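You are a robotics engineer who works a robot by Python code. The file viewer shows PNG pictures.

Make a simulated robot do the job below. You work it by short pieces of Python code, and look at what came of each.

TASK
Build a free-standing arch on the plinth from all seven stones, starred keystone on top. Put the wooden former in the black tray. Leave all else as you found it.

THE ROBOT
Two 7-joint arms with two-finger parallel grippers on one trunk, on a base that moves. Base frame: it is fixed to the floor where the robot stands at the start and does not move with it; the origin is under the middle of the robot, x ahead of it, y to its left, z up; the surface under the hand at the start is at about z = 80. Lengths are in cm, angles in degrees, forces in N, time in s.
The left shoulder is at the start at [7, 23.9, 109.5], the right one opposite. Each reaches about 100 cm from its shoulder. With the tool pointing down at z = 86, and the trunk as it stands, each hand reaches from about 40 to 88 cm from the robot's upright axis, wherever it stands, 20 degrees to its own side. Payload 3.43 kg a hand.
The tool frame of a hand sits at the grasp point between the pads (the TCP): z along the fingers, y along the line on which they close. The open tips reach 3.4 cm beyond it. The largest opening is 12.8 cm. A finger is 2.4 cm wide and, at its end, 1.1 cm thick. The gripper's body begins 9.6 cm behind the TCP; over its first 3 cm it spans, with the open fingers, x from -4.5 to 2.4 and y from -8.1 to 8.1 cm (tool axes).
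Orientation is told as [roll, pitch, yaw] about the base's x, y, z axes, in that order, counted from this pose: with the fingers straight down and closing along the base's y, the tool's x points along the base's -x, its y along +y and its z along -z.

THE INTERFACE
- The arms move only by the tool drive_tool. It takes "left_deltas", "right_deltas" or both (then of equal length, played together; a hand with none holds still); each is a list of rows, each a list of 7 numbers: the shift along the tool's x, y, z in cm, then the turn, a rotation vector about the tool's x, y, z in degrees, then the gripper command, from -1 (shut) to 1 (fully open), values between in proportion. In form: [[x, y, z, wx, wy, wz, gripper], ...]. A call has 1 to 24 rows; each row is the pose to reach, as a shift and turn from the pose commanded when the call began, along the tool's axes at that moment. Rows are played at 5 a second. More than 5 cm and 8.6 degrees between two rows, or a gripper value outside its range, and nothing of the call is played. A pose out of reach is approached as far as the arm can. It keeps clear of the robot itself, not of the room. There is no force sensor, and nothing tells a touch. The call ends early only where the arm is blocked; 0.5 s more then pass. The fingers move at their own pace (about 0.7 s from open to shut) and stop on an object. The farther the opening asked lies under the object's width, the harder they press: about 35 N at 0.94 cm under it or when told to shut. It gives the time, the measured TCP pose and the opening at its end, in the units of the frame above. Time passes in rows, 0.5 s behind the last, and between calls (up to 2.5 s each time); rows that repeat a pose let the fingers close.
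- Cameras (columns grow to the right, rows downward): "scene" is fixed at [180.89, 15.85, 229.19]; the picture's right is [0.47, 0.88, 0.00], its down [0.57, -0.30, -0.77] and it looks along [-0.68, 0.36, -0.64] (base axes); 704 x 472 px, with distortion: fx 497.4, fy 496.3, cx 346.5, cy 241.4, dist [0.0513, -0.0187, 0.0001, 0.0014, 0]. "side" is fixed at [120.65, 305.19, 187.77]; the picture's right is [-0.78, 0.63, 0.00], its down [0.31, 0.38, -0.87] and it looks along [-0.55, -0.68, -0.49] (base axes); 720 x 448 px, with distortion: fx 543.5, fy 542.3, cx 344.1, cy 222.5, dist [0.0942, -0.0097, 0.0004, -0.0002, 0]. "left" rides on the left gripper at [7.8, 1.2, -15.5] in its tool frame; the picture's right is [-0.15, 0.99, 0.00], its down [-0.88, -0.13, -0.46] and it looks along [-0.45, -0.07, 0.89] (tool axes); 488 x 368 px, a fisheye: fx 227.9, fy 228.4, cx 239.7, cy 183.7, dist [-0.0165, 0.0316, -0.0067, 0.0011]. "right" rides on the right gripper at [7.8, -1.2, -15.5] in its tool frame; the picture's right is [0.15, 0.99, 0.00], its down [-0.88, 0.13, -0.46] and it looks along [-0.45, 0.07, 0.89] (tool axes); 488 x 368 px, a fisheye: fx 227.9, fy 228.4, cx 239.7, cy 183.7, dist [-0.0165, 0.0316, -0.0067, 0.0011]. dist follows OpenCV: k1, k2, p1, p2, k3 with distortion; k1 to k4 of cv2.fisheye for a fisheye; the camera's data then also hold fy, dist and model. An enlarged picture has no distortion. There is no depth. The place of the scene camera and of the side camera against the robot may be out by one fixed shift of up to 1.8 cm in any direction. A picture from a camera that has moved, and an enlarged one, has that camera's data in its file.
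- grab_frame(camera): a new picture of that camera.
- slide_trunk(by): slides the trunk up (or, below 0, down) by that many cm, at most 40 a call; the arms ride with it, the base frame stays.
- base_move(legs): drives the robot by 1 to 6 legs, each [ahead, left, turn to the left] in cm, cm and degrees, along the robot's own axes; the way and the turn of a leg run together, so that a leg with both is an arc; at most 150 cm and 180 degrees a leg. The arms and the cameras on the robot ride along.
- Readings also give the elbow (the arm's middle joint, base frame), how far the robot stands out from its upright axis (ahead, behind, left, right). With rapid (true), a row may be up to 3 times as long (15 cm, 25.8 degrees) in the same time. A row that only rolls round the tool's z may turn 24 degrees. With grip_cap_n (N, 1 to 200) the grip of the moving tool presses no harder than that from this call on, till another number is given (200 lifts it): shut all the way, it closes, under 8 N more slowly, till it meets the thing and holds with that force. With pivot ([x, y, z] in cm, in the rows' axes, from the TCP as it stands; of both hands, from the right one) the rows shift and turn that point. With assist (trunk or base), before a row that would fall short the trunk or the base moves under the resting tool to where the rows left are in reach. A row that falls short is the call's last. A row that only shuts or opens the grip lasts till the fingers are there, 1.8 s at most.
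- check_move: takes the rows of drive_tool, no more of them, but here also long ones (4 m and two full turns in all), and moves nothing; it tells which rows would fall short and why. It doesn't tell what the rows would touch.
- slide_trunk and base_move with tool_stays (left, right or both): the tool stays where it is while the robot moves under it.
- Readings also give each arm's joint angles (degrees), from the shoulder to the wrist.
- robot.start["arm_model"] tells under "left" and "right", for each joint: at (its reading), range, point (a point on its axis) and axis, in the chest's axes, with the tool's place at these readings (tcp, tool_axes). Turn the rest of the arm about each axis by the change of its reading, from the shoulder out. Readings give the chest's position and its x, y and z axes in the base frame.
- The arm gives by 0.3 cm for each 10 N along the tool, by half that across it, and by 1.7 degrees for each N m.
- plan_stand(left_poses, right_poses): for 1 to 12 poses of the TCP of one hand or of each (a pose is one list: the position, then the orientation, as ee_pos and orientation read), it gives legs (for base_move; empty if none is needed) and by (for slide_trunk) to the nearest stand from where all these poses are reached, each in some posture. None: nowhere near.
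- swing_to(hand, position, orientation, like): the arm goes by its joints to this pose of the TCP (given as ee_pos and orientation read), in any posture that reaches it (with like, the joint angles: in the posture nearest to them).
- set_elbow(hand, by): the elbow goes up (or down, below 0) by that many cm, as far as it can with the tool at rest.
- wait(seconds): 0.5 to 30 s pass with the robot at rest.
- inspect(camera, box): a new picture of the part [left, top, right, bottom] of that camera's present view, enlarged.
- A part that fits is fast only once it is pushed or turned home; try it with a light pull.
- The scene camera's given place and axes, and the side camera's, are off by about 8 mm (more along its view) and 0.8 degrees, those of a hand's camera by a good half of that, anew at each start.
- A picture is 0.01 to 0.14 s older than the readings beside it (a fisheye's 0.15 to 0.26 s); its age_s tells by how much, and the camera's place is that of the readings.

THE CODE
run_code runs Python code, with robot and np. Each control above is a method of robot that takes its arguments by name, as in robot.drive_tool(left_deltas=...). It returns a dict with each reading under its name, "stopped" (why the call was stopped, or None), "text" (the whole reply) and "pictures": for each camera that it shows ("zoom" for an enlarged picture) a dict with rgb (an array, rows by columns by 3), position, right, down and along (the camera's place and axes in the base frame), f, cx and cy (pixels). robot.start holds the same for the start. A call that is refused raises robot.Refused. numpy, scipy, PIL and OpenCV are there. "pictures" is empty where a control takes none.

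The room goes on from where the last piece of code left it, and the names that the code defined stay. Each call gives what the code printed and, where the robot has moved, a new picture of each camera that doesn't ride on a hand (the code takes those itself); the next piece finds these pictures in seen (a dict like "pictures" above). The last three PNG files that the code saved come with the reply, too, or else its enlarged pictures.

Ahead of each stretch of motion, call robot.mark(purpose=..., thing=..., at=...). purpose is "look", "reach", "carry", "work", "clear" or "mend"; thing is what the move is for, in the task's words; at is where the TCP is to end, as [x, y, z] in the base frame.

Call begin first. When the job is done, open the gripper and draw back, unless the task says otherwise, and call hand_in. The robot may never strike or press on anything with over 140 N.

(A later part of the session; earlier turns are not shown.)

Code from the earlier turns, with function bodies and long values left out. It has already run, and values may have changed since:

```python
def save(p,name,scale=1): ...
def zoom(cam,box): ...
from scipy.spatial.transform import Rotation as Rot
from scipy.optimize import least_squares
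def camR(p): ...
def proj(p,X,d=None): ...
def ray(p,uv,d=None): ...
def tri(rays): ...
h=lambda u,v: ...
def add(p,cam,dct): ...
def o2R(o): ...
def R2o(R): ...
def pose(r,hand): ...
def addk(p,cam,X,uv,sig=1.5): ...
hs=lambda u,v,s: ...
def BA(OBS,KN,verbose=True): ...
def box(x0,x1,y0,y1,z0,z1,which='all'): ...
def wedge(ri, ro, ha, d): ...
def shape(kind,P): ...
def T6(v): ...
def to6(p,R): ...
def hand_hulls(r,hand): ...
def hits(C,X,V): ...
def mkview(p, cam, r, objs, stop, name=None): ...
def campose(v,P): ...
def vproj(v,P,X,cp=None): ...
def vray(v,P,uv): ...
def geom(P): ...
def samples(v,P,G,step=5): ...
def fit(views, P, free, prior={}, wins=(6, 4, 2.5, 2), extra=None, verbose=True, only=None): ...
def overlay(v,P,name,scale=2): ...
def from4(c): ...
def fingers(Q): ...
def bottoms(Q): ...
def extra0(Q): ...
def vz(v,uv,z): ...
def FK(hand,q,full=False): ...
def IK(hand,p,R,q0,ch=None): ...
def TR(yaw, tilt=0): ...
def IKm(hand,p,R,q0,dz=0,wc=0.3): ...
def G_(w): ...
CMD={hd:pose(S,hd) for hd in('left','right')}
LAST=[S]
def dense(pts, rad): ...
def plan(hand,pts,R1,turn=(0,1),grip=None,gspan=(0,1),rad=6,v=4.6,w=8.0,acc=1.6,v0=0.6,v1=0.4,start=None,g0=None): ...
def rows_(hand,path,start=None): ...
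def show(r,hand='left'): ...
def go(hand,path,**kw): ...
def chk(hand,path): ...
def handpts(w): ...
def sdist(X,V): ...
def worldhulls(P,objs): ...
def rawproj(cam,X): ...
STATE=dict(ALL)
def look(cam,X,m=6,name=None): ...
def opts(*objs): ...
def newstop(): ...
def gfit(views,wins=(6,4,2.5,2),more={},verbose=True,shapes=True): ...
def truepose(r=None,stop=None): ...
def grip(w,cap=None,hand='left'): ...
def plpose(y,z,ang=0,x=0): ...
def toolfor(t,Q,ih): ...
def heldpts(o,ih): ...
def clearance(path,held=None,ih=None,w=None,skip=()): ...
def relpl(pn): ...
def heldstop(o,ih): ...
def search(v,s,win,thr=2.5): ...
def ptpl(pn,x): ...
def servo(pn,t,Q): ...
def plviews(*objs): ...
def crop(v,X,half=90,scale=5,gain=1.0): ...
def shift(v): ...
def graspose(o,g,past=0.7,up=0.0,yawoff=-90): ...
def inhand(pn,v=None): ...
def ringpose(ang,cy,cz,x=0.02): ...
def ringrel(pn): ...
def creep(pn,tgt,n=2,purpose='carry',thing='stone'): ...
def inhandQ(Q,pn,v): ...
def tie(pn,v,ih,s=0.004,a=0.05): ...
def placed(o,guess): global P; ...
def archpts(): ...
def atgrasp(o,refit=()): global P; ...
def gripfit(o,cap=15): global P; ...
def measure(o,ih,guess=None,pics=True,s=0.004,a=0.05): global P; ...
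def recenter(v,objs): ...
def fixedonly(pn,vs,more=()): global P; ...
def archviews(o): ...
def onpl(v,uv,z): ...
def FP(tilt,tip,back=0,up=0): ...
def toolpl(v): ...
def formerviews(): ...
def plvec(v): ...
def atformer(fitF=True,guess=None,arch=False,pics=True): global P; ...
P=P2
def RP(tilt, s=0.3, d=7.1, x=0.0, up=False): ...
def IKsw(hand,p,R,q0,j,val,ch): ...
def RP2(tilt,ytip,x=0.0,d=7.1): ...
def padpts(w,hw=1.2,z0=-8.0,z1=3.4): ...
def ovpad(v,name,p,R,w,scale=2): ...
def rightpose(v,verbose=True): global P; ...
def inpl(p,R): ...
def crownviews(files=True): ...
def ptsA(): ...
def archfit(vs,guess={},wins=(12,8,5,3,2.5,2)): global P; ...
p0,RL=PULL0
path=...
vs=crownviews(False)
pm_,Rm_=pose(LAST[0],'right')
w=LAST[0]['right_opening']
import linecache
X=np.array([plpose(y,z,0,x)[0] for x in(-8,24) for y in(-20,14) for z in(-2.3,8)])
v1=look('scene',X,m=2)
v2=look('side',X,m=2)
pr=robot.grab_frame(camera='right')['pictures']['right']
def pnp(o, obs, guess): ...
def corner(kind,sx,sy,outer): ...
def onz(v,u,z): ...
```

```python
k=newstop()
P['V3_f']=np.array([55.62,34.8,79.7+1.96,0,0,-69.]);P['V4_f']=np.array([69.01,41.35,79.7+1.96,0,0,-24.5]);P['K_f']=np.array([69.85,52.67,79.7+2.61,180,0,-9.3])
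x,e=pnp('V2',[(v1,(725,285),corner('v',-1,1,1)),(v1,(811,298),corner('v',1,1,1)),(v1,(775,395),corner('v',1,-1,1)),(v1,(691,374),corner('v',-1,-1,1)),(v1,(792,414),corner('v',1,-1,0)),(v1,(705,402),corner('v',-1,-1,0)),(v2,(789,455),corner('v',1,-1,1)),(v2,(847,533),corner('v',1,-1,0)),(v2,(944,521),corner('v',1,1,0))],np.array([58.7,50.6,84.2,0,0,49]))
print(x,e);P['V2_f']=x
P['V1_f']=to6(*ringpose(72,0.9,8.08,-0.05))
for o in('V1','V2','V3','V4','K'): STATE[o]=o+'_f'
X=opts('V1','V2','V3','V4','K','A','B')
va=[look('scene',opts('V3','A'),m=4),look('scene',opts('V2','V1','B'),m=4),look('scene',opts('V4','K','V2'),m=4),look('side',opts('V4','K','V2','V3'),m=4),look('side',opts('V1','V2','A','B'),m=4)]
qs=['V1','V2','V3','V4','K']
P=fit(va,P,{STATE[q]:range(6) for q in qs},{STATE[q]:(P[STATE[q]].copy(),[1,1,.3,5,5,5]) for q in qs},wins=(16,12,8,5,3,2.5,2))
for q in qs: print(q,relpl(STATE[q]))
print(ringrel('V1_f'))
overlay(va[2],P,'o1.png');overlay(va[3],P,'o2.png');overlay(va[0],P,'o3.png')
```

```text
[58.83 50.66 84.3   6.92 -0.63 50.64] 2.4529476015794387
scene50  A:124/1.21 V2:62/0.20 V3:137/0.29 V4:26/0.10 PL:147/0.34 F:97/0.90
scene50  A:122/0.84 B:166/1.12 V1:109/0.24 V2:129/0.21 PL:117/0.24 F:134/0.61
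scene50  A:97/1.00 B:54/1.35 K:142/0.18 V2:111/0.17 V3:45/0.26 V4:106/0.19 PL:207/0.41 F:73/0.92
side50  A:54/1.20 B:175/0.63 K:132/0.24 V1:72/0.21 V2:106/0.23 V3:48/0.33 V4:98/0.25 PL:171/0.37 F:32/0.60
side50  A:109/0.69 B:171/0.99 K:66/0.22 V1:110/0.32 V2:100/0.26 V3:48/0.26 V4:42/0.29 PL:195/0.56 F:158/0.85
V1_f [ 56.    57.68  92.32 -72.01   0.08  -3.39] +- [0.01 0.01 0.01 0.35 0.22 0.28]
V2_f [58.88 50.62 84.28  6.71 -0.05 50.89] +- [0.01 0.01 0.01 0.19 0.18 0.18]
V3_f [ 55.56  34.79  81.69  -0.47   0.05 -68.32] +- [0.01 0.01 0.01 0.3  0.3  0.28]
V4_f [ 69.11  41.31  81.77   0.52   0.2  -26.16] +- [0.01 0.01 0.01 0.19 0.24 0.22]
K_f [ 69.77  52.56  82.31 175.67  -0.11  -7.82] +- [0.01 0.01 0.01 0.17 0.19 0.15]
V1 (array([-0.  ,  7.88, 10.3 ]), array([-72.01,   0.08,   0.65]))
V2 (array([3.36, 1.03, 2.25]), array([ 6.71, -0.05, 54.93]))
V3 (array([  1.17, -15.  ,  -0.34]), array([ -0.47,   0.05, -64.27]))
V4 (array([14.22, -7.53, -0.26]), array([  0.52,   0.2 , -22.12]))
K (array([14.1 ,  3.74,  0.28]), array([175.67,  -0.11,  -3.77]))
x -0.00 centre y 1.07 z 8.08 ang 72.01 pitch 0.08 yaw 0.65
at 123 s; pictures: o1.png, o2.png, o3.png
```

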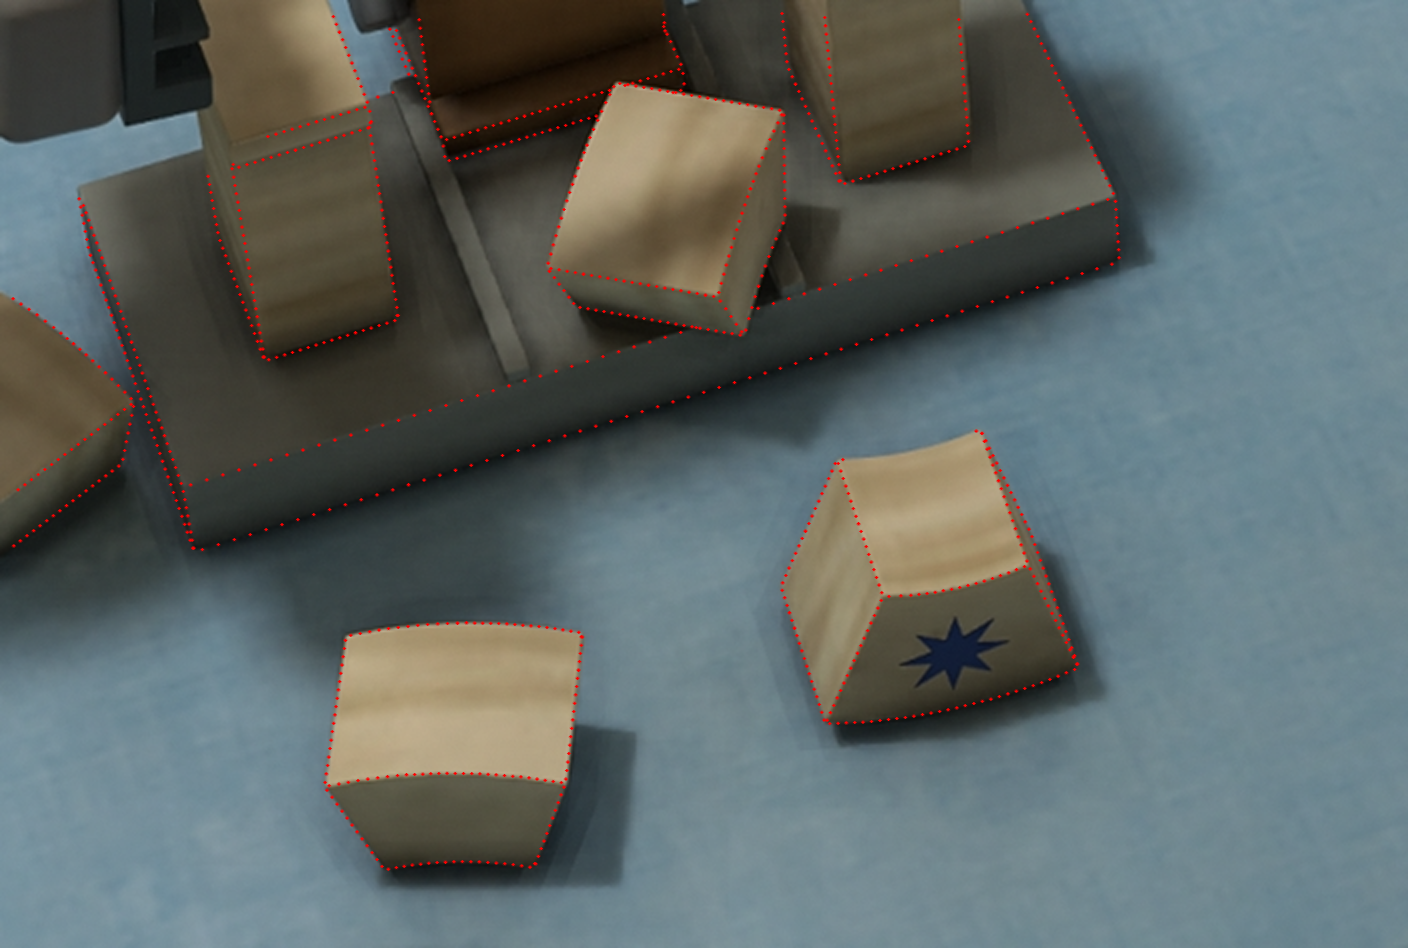

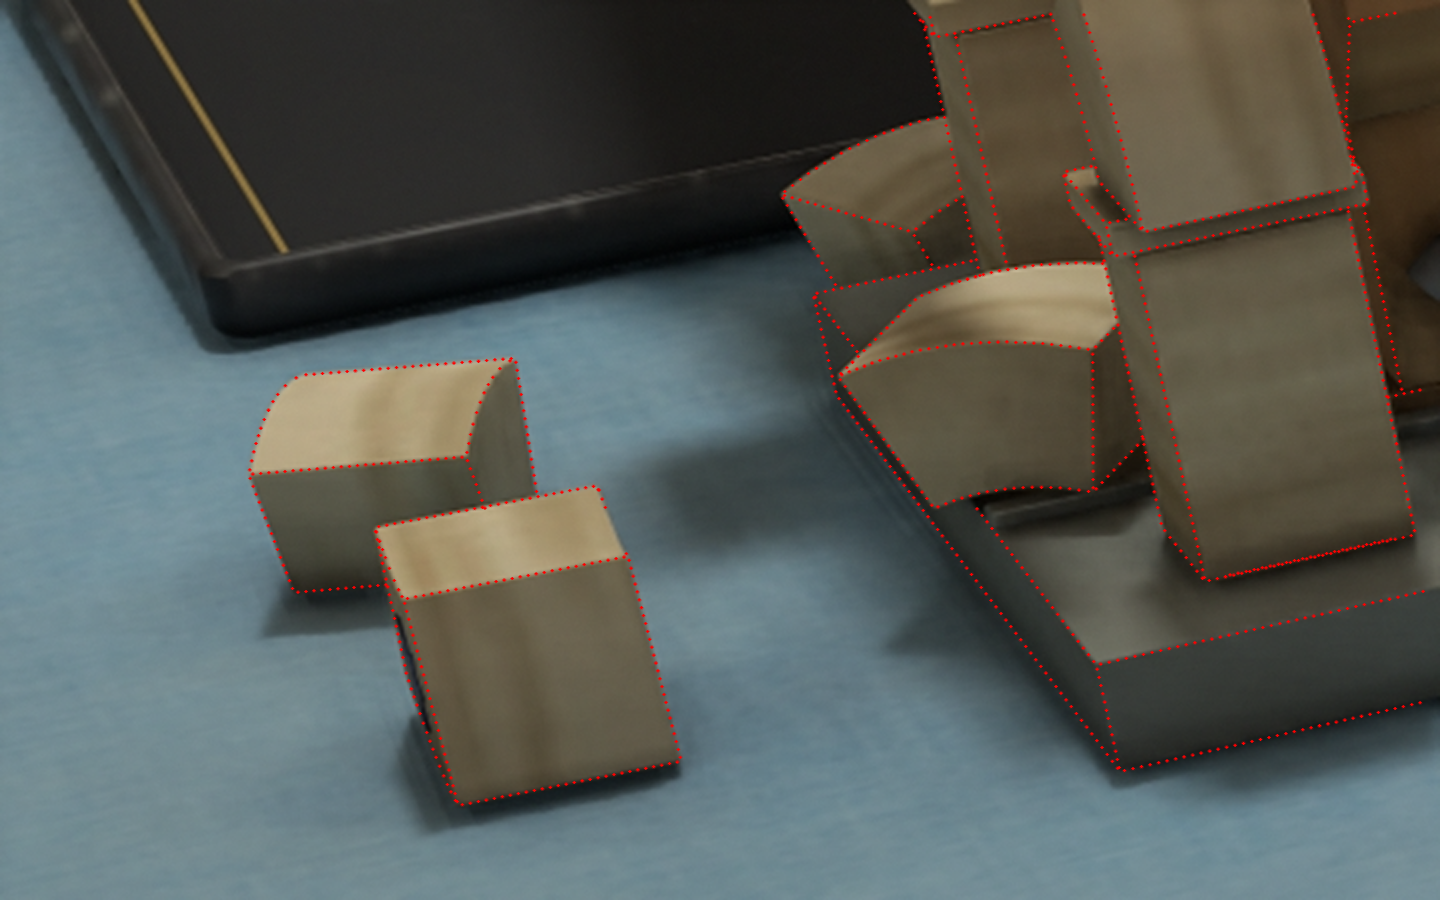

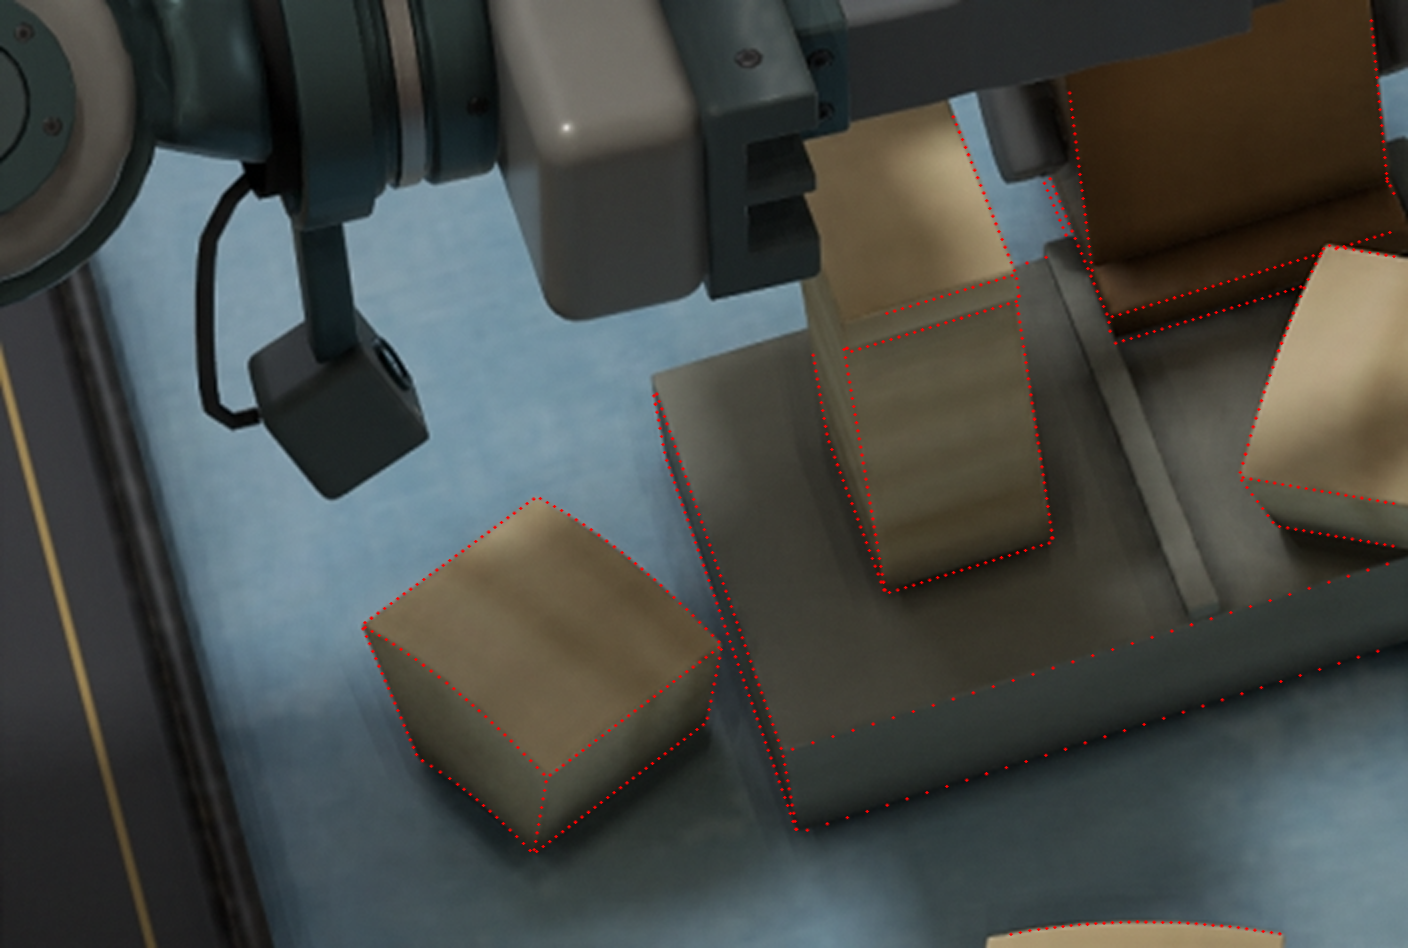

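```python
p,R=CMD['right']
Rp=TR(20,25)
pp=np.array([49,-26,110.])
path=plan('right',[p-R[:,2]*14+[0,0,1.5],np.array([52,0,107.]),pp],Rp,turn=(0.2,1),grip=1.0,gspan=(0.2,0.6),rad=[8,12],v=4.6,acc=1.2,v0=0.6,v1=0.6)
chk('right',path);clearance(path[:8])
robot.mark(purpose='clear',thing='arch (right hand draws back)',at=[float(x) for x in pp])
r=go('right',path)
P['F_50']=P[STATE['F']].copy();STATE['F']='F_50'
vs=atformer()
Pf=fit(vs[2:],P,{STATE[q]:range(6) for q in('A','B')},{STATE[q]:(P[STATE[q]].copy(),[.3,.3,.3,1,1,1]) for q in('A','B')},wins=(4,3,2.5,2),verbose=False)
for q in('A','B'): P[STATE[q]]=Pf[STATE[q]];print(q,relpl(STATE[q]))
```

```text
21 rows: every row is in reach
8 rows F:0.8/z89.2 F:1.0/z89.6 F:2.6/z90.4 F:5.8/z91.3 A:9.1/z92.2 A:9.7/z93.6 A:12.0/z95.3 A:15.5/z97.1
t 128.3 stopped None right [ 48.73 -26.15 110.13] [0.2, -25.1, 19.6] open 12.79 q [104.7, 63.9, -83.1, 137.7, 88.7, -84.0, 55.4] chest [0.11, 0.1, 119.52]
   meas-cmd [-0.27 -0.15  0.13] [ 0.2  -0.03 -0.32]
left51  A:27/0.70 B:54/0.51 V1:5/0.85 V3:15/0.28 PL:130/0.30 F:107/0.30
left51  A:22/0.71 B:42/0.41 V1:4/0.75 V3:49/0.22 PL:146/0.25 F:87/0.27
scene51  A:135/0.41 B:112/0.72 K:104/0.41 V1:76/0.36 V2:81/0.42 V3:84/0.42 V4:34/1.00 PL:214/0.35 F:181/0.36
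side51  A:88/0.50 B:133/0.38 K:101/0.34 V1:86/0.41 V2:80/0.30 V3:34/0.42 V4:75/1.34 PL:178/0.41 F:147/0.64
e_left_51 [-0.13 -0.05 -0.24  0.04 -0.03  0.06] +- [0.02 0.02 0.01 0.04 0.09 0.08]
F_51 [50.18 50.15 82.1   0.12  0.15 -3.58] +- [0.02 0.02 0.01 0.14 0.11 0.18]
pads centre [-5.82 -0.07  3.5 ] y axis (deg) [-0.04 -0.1 ] tilt 50.27346553212405
former (array([-5.28, -0.05,  0.07]), array([0.12, 0.15, 0.46]))
A (array([-0.02, -7.14,  8.01]), array([-0.09,  0.05,  0.07]))
B (array([0.05, 7.17, 8.01]), array([ 0.08, -0.01,  0.5 ]))
at 128 s; pictures: scene, side, o1.png, o2.png, o3.png
```

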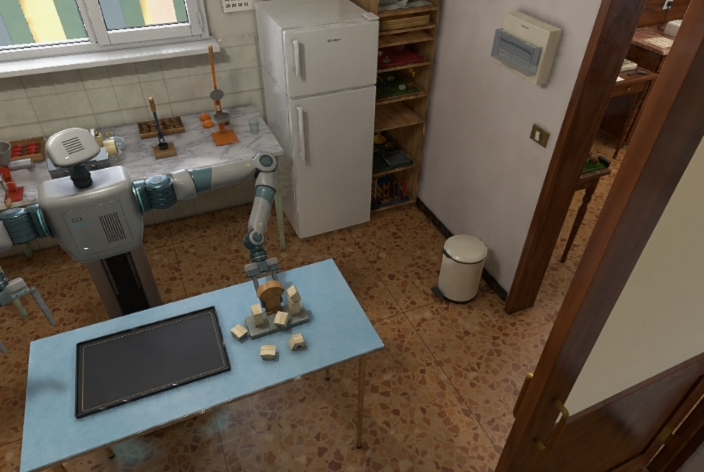

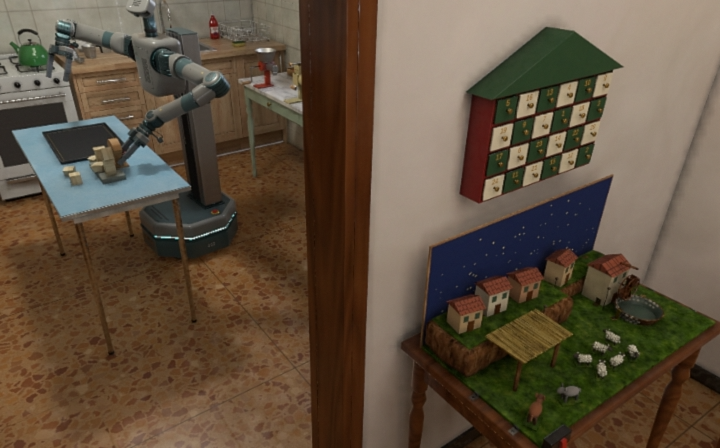

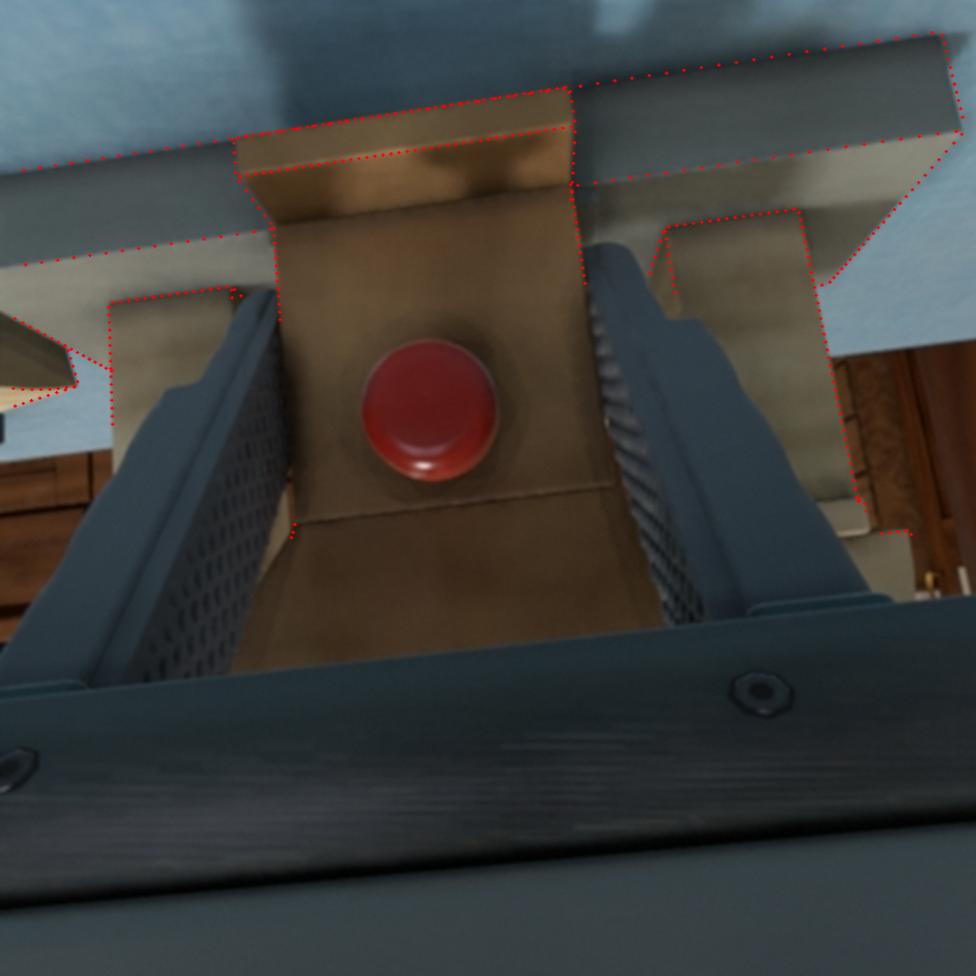

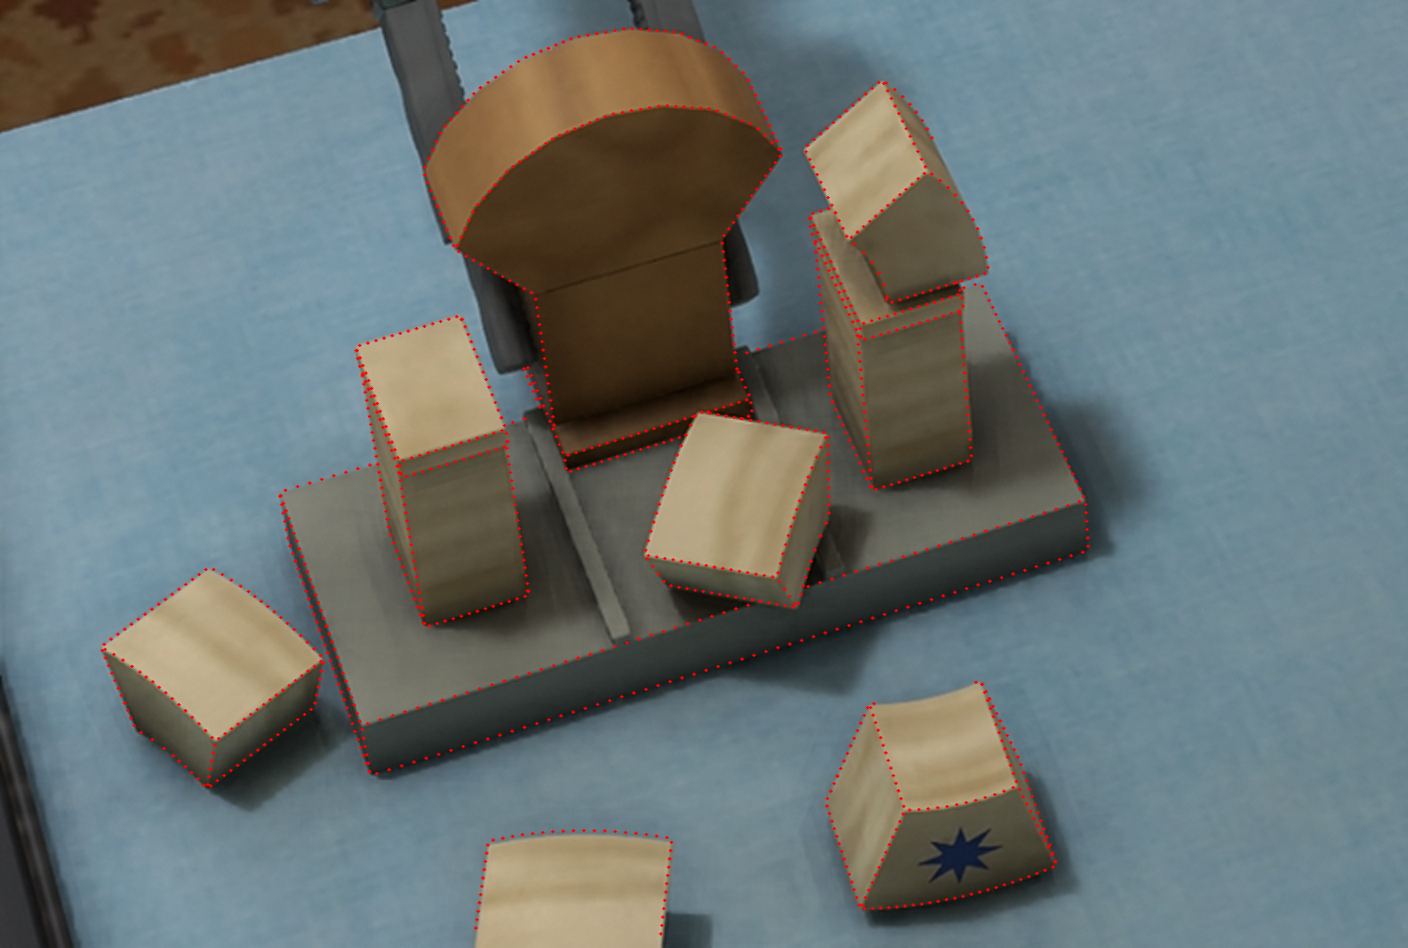

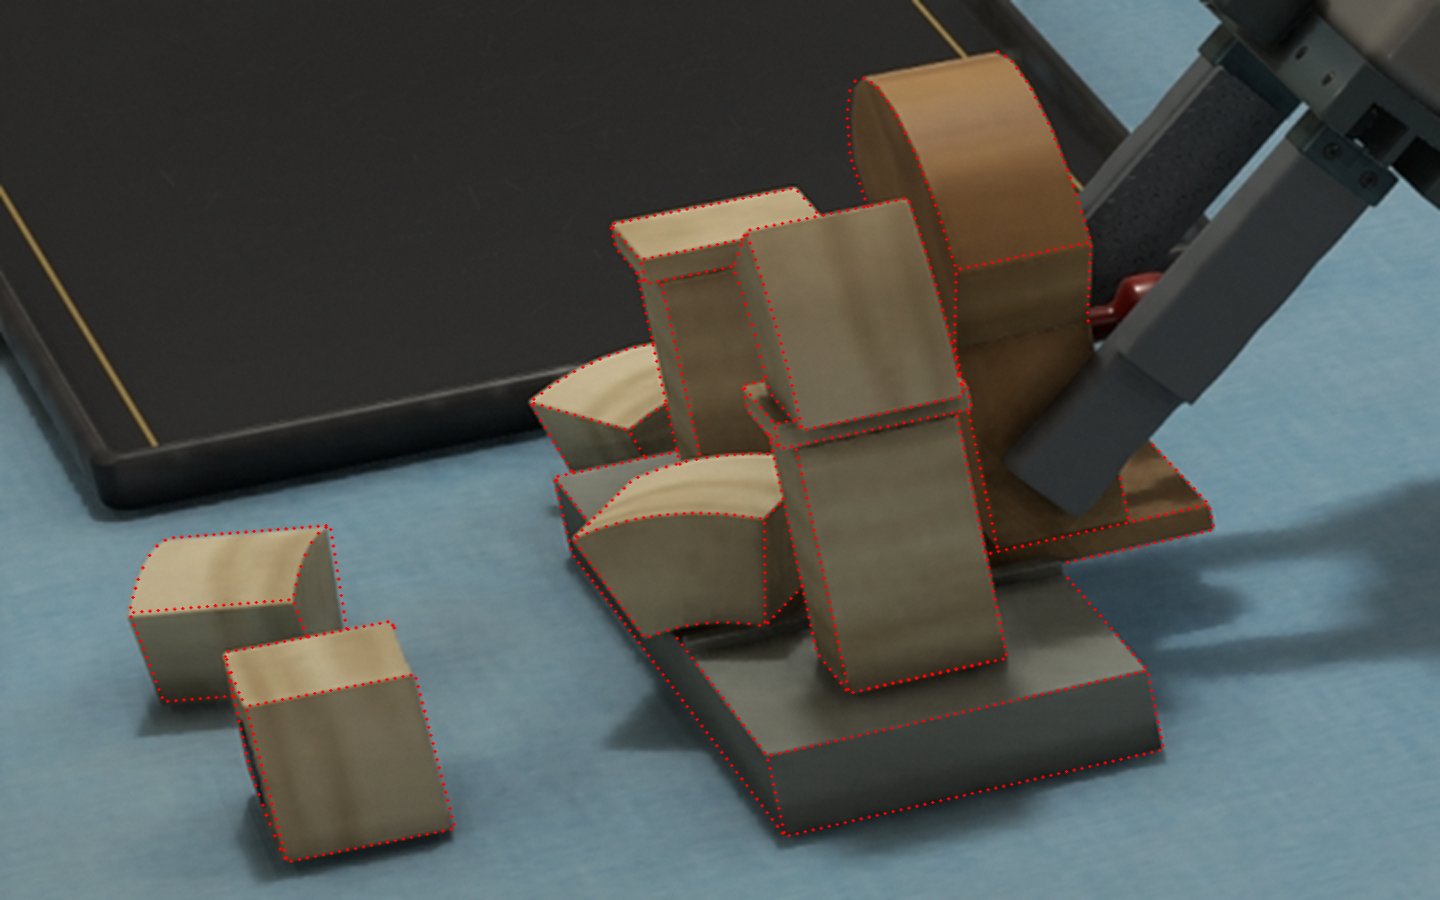

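```python
XF=opts('F');XF=XF[XF[:,2]>88]
v=look('scene',XF,m=8);recenter(v,['F'])
save(v['p'],'o1.png',2)
from scipy.ndimage import map_coordinates
t,Q=T6(P[STATE['F']])
def profile(v,xpl,angs,r0=5.0,r1=5.9):
    out=[]
    for a in angs:
        rr=np.arange(r0,r1,0.01);X=np.stack([np.full_like(rr,xpl),rr*np.sin(np.radians(a)),8.05+rr*np.cos(np.radians(a))],1)
        uv=vproj(v,P,t+X@Q.T);im=v['p']['rgb'].astype(float)
        c=np.stack([map_coordinates(im[...,k],[uv[:,1],uv[:,0]],order=3) for k in range(3)],1)
        g=np.linalg.norm(np.gradient(c,axis=0),axis=1);i=g.argmax();w=np.clip(g-0.5*g.max(),0,None)*(abs(np.arange(len(g))-i)<15);out.append((w*rr).sum()/w.sum())
    return np.array(out)
angs=np.arange(-69,70,3)
a=profile(v,1.79,angs);b=profile(v,-1.79,angs)
for x in zip(angs,a,b): print('%d %.2f %.2f'%x,end=' | ')
v2=look('side',XF,m=8);save(v2['p'],'o2.png',2)
```

```text
-69 5.59 5.53 | -66 5.74 5.71 | -63 5.41 5.88 | -60 5.42 5.38 | -57 5.45 5.40 | -54 5.49 5.43 | -51 5.46 5.42 | -48 5.43 5.39 | -45 5.42 5.39 | -42 5.42 5.39 | -39 5.44 5.68 | -36 5.49 5.44 | -33 5.47 5.41 | -30 5.43 5.38 | -27 5.42 5.38 | -24 5.44 5.38 | -21 5.45 5.40 | -18 5.49 5.44 | -15 5.44 5.41 | -12 5.42 5.39 | -9 5.40 5.38 | -6 5.40 5.38 | -3 5.43 5.40 | 0 5.46 5.44 | 3 5.42 5.40 | 6 5.40 5.39 | 9 5.39 5.38 | 12 5.39 5.40 | 15 5.42 5.41 | 18 5.45 5.43 | 21 5.40 5.41 | 24 5.39 5.40 | 27 5.38 5.37 | 30 5.38 5.38 | 33 5.41 5.41 | 36 5.43 5.44 | 39 5.41 5.41 | 42 5.39 5.39 | 45 5.38 5.38 | 48 5.38 5.41 | 51 5.40 5.40 | 54 5.43 5.43 | 57 5.77 5.41 | 60 5.67 5.39 | 63 5.58 5.39 | 66 5.50 5.40 | 69 5.46 5.42 |
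at 128 s; pictures: o1.png, o2.png
```

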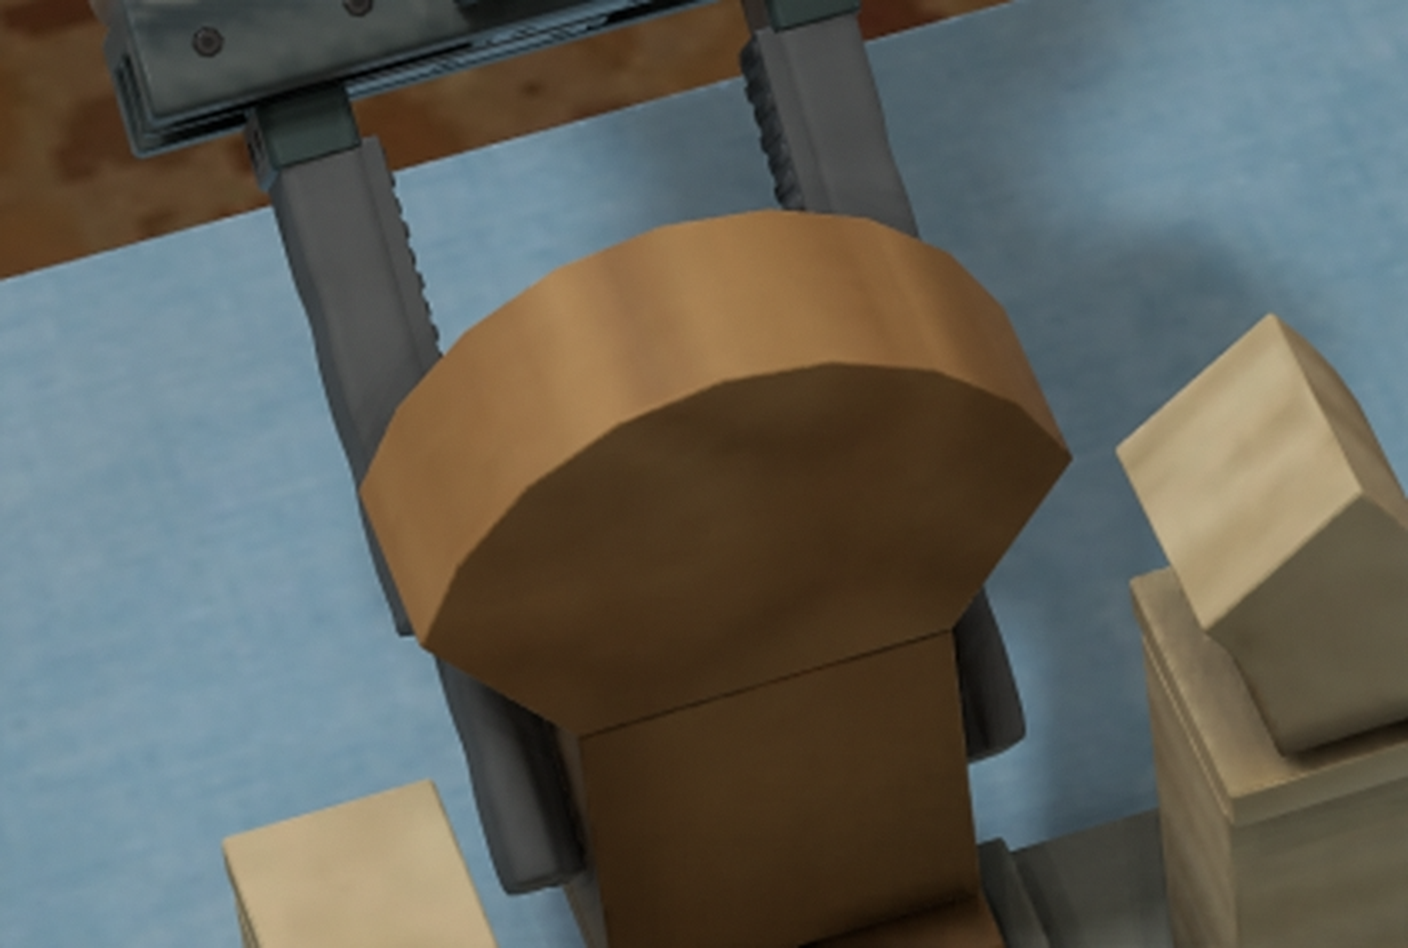

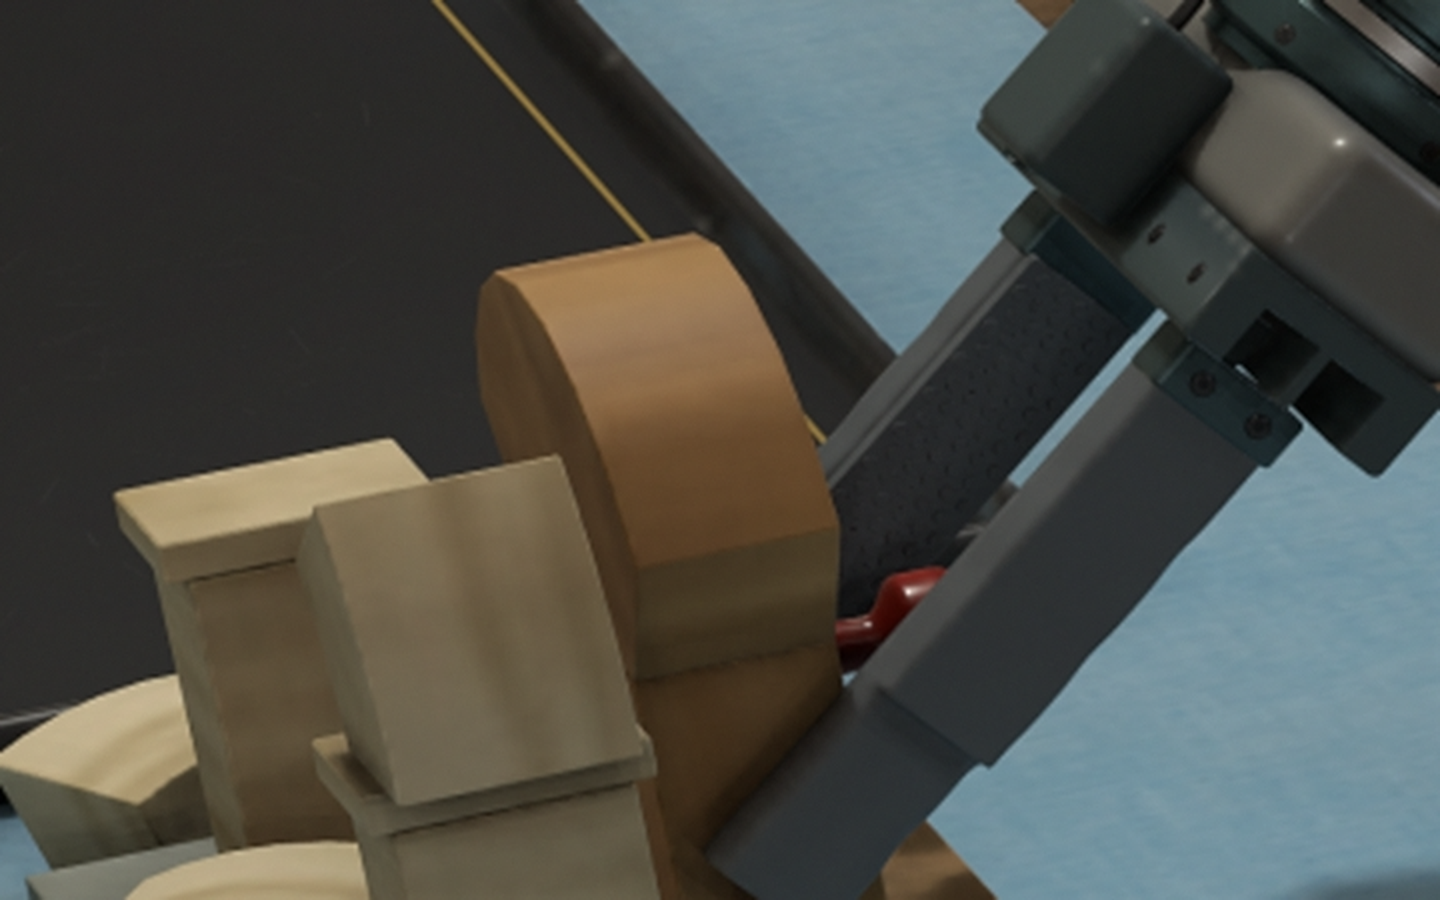

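```python
def gpose(o,g,past=0.7,side=-90,off=(0,0,0)):
    t,Q=T6(P[STATE[o]]);R=Q@TR(side,g);return t+Q@np.array(off,float)+R[:,2]*(past-3.4),R
def ihof(o,p,R):
    t,Q=T6(P[STATE[o]]);return R.T@(t-p),R.T@Q
def qtrace(path,hand='left',every=4):
    q=np.array(LAST[0][hand+'_joint angles']);ch=np.array(LAST[0]['chest position'])
    for i,(p,R,g) in enumerate(path):
        q,e=IK(hand,p,R,q,ch)
        if i%every==0 or i==len(path)-1:
            pts=FK(hand,q,True)[2];print(i,np.round(p,1),np.round(q),round(e,2),'elbow',np.round(pts[3]+ch),'wrist',np.round(pts[5]+ch))
def chkall(paths,hand='left'):
    full=[x for p in paths for x in p];k=max(1,int(np.ceil(len(full)/24)));pp=full[::-1][::k][::-1]
    print(len(full),'rows:',robot.check_move(**{hand+'_deltas':rows_(hand,pp)})['text'])
pF,RF=servo(STATE['F'],*plpose(0,0.0,0,-2.5));print(pF-CMD['left'][0])
Fsave=P[STATE['F']].copy();P[STATE['F']]=to6(*plpose(0,0,0,-2.6))
for g in(8,14):
    pG,RG=gpose('V2',g,past=0.6)
    path=plan('left',[pF+plvec([-6.5,0,4.5]),plpose(0.5,21,0,-6)[0],pG+[0,0,15],pG],RG,turn=(0.15,0.72),grip=G_(5.4),g0=G_(7.0),gspan=(0.3,0.6),rad=[4,6,6],v=4.2,acc=1.2,v0=0.5,v1=0.2,start=(pF,RF))
    clearance(path)
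    ih=ihof('V2',pG,RG);pT,RT=toolfor(*ringpose(-72,-0.6,8.6),ih);print(R2o(RT),RT[:,2],RT[:,0])
    path2=plan('left',[pG+plvec([0.8,-0.3,8]),plpose(-7,17,0,5)[0],pT+plvec([0,-2.5,3.0]),pT],RT,turn=(0.12,0.85),rad=[5,6,3],v=4.2,acc=1.0,v0=0.4,v1=0.2,w=8.2,start=(pG,RG),g0=-1)
    clearance(path2,'V2',ih,w=4.2);chkall([path,path2]);qtrace(path+path2,every=6)
P[STATE['F']]=Fsave
```

```text
[ 2.76 -0.12 -0.08]
16 rows F:0.4/z84.4 F:0.4/z85.7 F:1.9/z88.1 F:1.6/z91.4 F:1.1/z93.9 F:1.9/z96.0 F:2.5/z97.7 F:3.4/z98.7 F:3.3/z98.7 F:1.6/z97.0 F:1.0/z93.4 F:0.5/z90.0 F:0.5/z87.4 F:0.4/z85.4 F:0.4/z84.2 F:0.4/z83.6
[  0.    64.   -94.04] [ 0.06  0.9  -0.44] [0.03 0.44 0.9 ]
16 rows F:0.6/z83.0 F:1.0/z84.8 F:1.3/z87.1 F:1.3/z88.7 F:1.4/z90.0 F:1.5/z91.0 F:1.6/z91.8 F:1.6/z92.6 F:1.6/z93.3 F:2.0/z93.8 F:1.8/z94.1 F:2.4/z94.1 F:2.8/z93.3 F:1.7/z91.8 A:1.0/z91.0 A:0.6/z90.6
32 rows: every row is in reach
0 [49.9 50.1 87.5] [  91.   95. -123.  126.   17.  -30.   70.] 0.0 elbow [  6.  67. 118.] wrist [ 32.  52. 103.]
6 [ 50.   50.7 101.5] [ 92.  90. -87. 119.  87. -71.   6.] 0.0 elbow [ 10.  67. 120.] wrist [ 41.  53. 123.]
12 [58.8 50.7 90.8] [ 86.  67. -93.  91.  89. -82. -15.] 0.0 elbow [ 27.  62. 118.] wrist [ 58.  51. 114.]
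18 [59.3 50.2 92.2] [ 88.  64. -94.  91.  86. -87. -16.] 0.0 elbow [ 28.  61. 119.] wrist [ 60.  49. 116.]
24 [59.5 43.7 98.1] [  96.   46. -106.  100.   71. -114.  -22.] 0.0 elbow [ 39.  52. 123.] wrist [ 61.  28. 116.]
30 [54.7 39.6 94.4] [ 103.   30. -134.  111.   71. -114.  -14.] 0.0 elbow [ 44.  43. 126.] wrist [ 53.  18. 105.]
31 [54.8 39.9 94.1] [ 102.   31. -134.  111.   71. -113.  -14.] 0.0 elbow [ 44.  44. 126.] wrist [ 53.  19. 104.]
16 rows F:0.4/z84.4 F:0.4/z85.6 F:1.7/z87.7 F:1.7/z91.2 F:1.0/z93.8 F:1.8/z96.0 F:2.6/z97.8 F:3.5/z98.7 F:3.2/z98.5 F:1.0/z96.2 F:0.8/z92.6 F:0.2/z89.5 F:-0.2/z87.0 F:-0.3/z85.2 F:-0.4/z84.0 F:-0.5/z83.5
[  0.    58.   -94.04] [ 0.06  0.85 -0.53] [0.04 0.53 0.85]
16 rows F:-0.0/z83.0 F:0.3/z84.8 F:0.8/z87.0 F:1.1/z88.6 F:1.2/z89.9 F:1.6/z90.8 F:1.6/z91.6 F:1.7/z92.4 F:1.6/z93.0 F:2.1/z93.6 F:1.9/z94.0 F:2.4/z94.0 F:2.8/z93.2 F:1.7/z91.8 A:1.0/z91.0 A:0.6/z90.6
32 rows: every row is in reach
0 [50.  50.1 87.5] [  91.   95. -123.  126.   17.  -30.   70.] 0.0 elbow [  6.  67. 118.] wrist [ 32.  52. 103.]
6 [ 50.1  50.7 101.6] [ 91.  92. -87. 119.  87. -68.   4.] 0.0 elbow [  9.  67. 120.] wrist [ 40.  54. 123.]
12 [58.6 50.8 90.6] [ 85.  70. -92.  93.  90. -76. -16.] 0.0 elbow [ 24.  63. 118.] wrist [ 56.  53. 114.]
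18 [59.1 50.4 92.2] [ 87.  68. -93.  93.  87. -82. -17.] 0.0 elbow [ 26.  62. 119.] wrist [ 58.  50. 116.]
24 [59.5 43.8 98.1] [  97.   49. -104.  101.   72. -111.  -24.] 0.0 elbow [ 37.  54. 123.] wrist [ 61.  30. 117.]
30 [54.8 39.8 94.7] [ 102.   35. -127.  113.   70. -114.  -18.] 0.0 elbow [ 43.  46. 125.] wrist [ 53.  20. 107.]
31 [54.8 40.1 94.3] [ 101.   36. -128.  113.   69. -113.  -18.] 0.0 elbow [ 43.  47. 125.] wrist [ 53.  20. 107.]
at 128 s; pictures: scene, side
```

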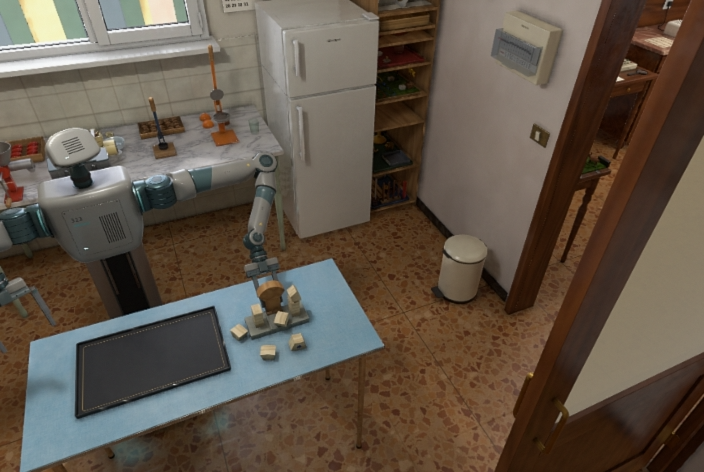

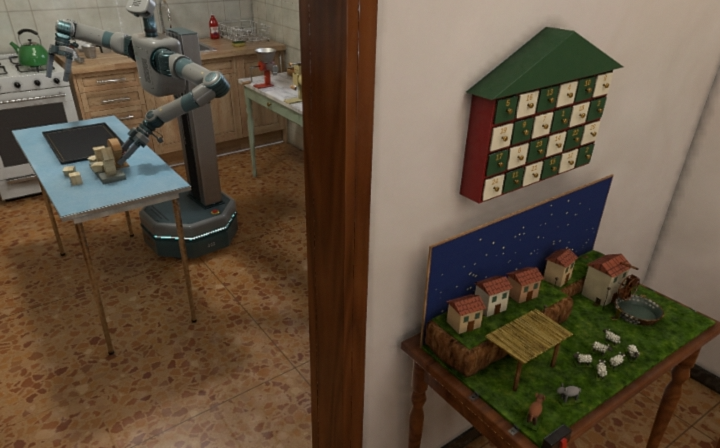

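```python
Z180=Rot.from_euler('z',180,degrees=True).as_matrix()
t,Q=T6(P['V2_f']);P['V2_f']=to6(t,Q@Z180)   # same stone, local frame turned half round
P[STATE['F']]=to6(*plpose(0,0,0,-2.6))
for g in(26,):
    pG,RG=gpose('V2',g,past=0.6,side=90) if False else gpose('V2',-g,past=0.6,side=90)
    print(R2o(RG),RG[:,2],RG[:,0])
    path=plan('left',[pF+plvec([-7,0,4.5]),plpose(0.5,22,0,-7.5)[0],pG-RG[:,2]*9+[0,0,10],pG-RG[:,2]*5,pG],RG,turn=(0.15,0.8),grip=G_(5.6),g0=G_(7.0),gspan=(0.3,0.6),rad=[4,7,6,3],v=4.2,acc=1.2,v0=0.5,v1=0.2,start=(pF,RF))
    clearance(path)
    ih=ihof('V2',pG,RG);pT,RT=toolfor(*ringpose(-72,-0.6,8.6),ih);print(R2o(RT),RT[:,2],RT[:,0])
    path2=plan('left',[pG+plvec([1.5,-0.5,8]),plpose(-7,17,0,6)[0],pT+plvec([0,-2.5,3.0]),pT],RT,turn=(0.12,0.85),rad=[5,6,3],v=4.2,acc=1.0,v0=0.4,v1=0.2,w=8.2,start=(pG,RG),g0=-1)
    clearance(path2,'V2',ih,w=4.2);chkall([path,path2]);qtrace(path+path2,every=5)
P[STATE['F']]=Fsave
```

```text
[  0.06  32.71 -39.08] [-0.42  0.34 -0.84] [-0.65  0.53  0.54]
20 rows F:0.4/z84.4 F:0.4/z85.5 F:2.1/z87.7 F:2.6/z91.3 F:1.8/z94.2 F:2.7/z96.5 F:3.3/z98.3 F:4.4/z99.4 F:5.0/z100.0 F:5.3/z100.3 F:5.5/z100.3 F:5.5/z100.0 F:4.6/z98.6 F:4.4/z95.6 A:2.0/z91.9 A:1.5/z88.7 V2:1.0/z86.3 V2:0.7/z84.6 V2:0.7/z83.6 V2:0.7/z83.1
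[  0.   -46.    85.96] [ 0.05  0.72 -0.69] [-0.05 -0.69 -0.72]
23 rows F:0.6/z83.0 F:1.4/z84.7 F:1.7/z86.3 B:2.1/z87.5 B:2.1/z88.3 A:2.1/z89.0 A:1.9/z89.6 A:1.9/z90.1 A:1.9/z90.6 A:2.1/z91.0 A:2.5/z91.5 A:2.7/z91.9 F:2.9/z92.3 F:2.7/z92.7 F:2.5/z93.1 F:2.7/z93.4 F:2.3/z93.6 F:1.9/z93.7 F:2.6/z93.8 F:2.8/z93.1 F:1.6/z91.8 A:0.9/z91.0 A:0.6/z90.6
43 rows: every row is in reach
0 [49.9 50.1 87.5] [  91.   95. -123.  126.   17.  -30.   70.] 0.0 elbow [  6.  67. 118.] wrist [ 32.  52. 103.]
5 [ 47.2  50.7 100.4] [ 89.  97. -88. 129.  76. -63.  22.] 0.0 elbow [  5.  67. 120.] wrist [ 35.  52. 121.]
10 [ 57.7  48.2 104.1] [  97.   63.  -88.   95.   89. -104.    4.] 0.0 elbow [ 29.  60. 123.] wrist [ 59.  45. 128.]
15 [62.2 47.9 92.2] [  87.   42.  -99.   66.   84. -111.  -16.] 0.0 elbow [ 40.  50. 118.] wrist [ 72.  40. 112.]
20 [60.2 49.6 87.5] [  84.   45. -100.   69.   83. -107.  -15.] 0.0 elbow [ 39.  52. 116.] wrist [ 70.  42. 107.]
25 [61.2 48.2 94.2] [  89.   50.  -95.   80.   81. -107.   17.] 0.0 elbow [ 37.  54. 119.] wrist [ 67.  40. 116.]
30 [61.2 45.2 97.2] [  90.   52.  -93.   95.   73. -107.   63.] 0.0 elbow [ 36.  56. 120.] wrist [ 62.  35. 118.]
35 [59.3 41.5 98.5] [  90.   49.  -93.  107.   65. -115.  111.] 0.0 elbow [ 37.  54. 119.] wrist [ 58.  28. 117.]
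40 [54.8 39.5 95.9] [  97.   44. -113.  115.   69. -114.  155.] 0.0 elbow [ 39.  51. 123.] wrist [ 54.  23. 112.]
42 [54.8 40.4 94.8] [  97.   45. -113.  114.   67. -113.  154.] 0.0 elbow [ 39.  52. 122.] wrist [ 54.  23. 111.]
at 128 s; pictures: scene, side
```

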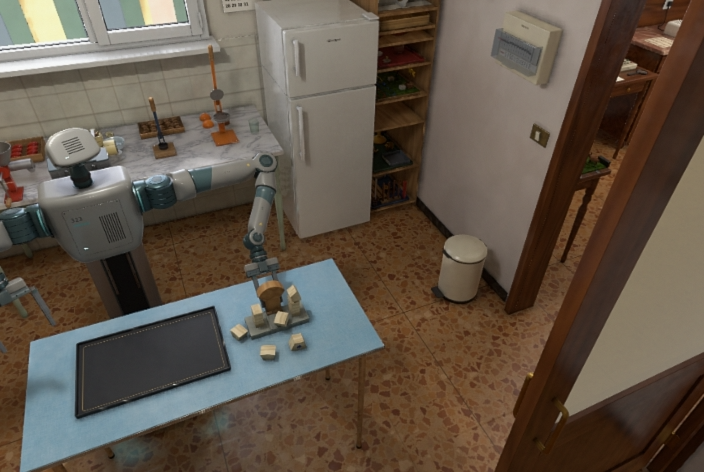

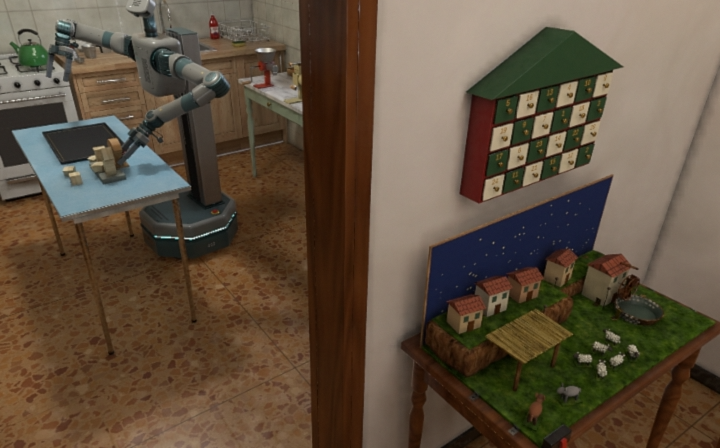

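```python
pF=pF+[0,0,-0.02]
robot.mark(purpose='mend',thing='wooden former (back onto the plinth)',at=[float(x) for x in pF])
path=plan('left',[pF],RF,turn=(0,0.4),v=0.8,acc=0.4,v0=0.3,v1=0.15)
r=go('left',path)
vs=atformer(guess=plpose(0,0,0,-2.65))
```

```text
t 129.6 stopped None left [50.61 50.05 87.04] [-0.3, -50.2, -4.4] open 5.97 q [90.6, 94.3, -123.0, 126.2, 14.8, -30.1, 72.4] chest [0.09, 0.09, 119.52]
   meas-cmd [-0.2  -0.01  0.15] [ 0.15 -0.06 -0.12]
left52  A:48/0.33 B:88/0.27 V1:12/0.93 V3:7/0.38 PL:90/0.22 F:123/0.30
left52  A:34/0.31 B:65/0.21 V1:8/0.67 V3:49/0.15 PL:147/0.20 F:87/0.25
scene52  A:137/0.15 B:111/0.36 K:114/0.48 V1:79/0.27 V2:85/0.41 V3:88/0.50 V4:24/0.78 PL:214/0.40 F:163/0.33
side52  A:87/0.18 B:138/0.23 K:104/0.32 V1:91/0.30 V2:82/0.20 V3:38/0.39 V4:75/1.49 PL:179/0.36 F:91/0.44
e_left_52 [-0.18 -0.09 -0.08  0.05 -0.    0.1 ] +- [0.01 0.01 0.01 0.04 0.09 0.08]
F_52 [52.71 50.   82.09  0.07  0.14 -4.14] +- [0.02 0.02 0.01 0.13 0.1  0.18]
pads centre [-3.32 -0.03  3.52] y axis (deg) [ 0.41 -0.11] tilt 50.228452340826315
former (array([-2.74, -0.02,  0.07]), array([ 0.07,  0.14, -0.1 ]))
at 130 s; pictures: scene, side, o1.png, o2.png, o3.png
```

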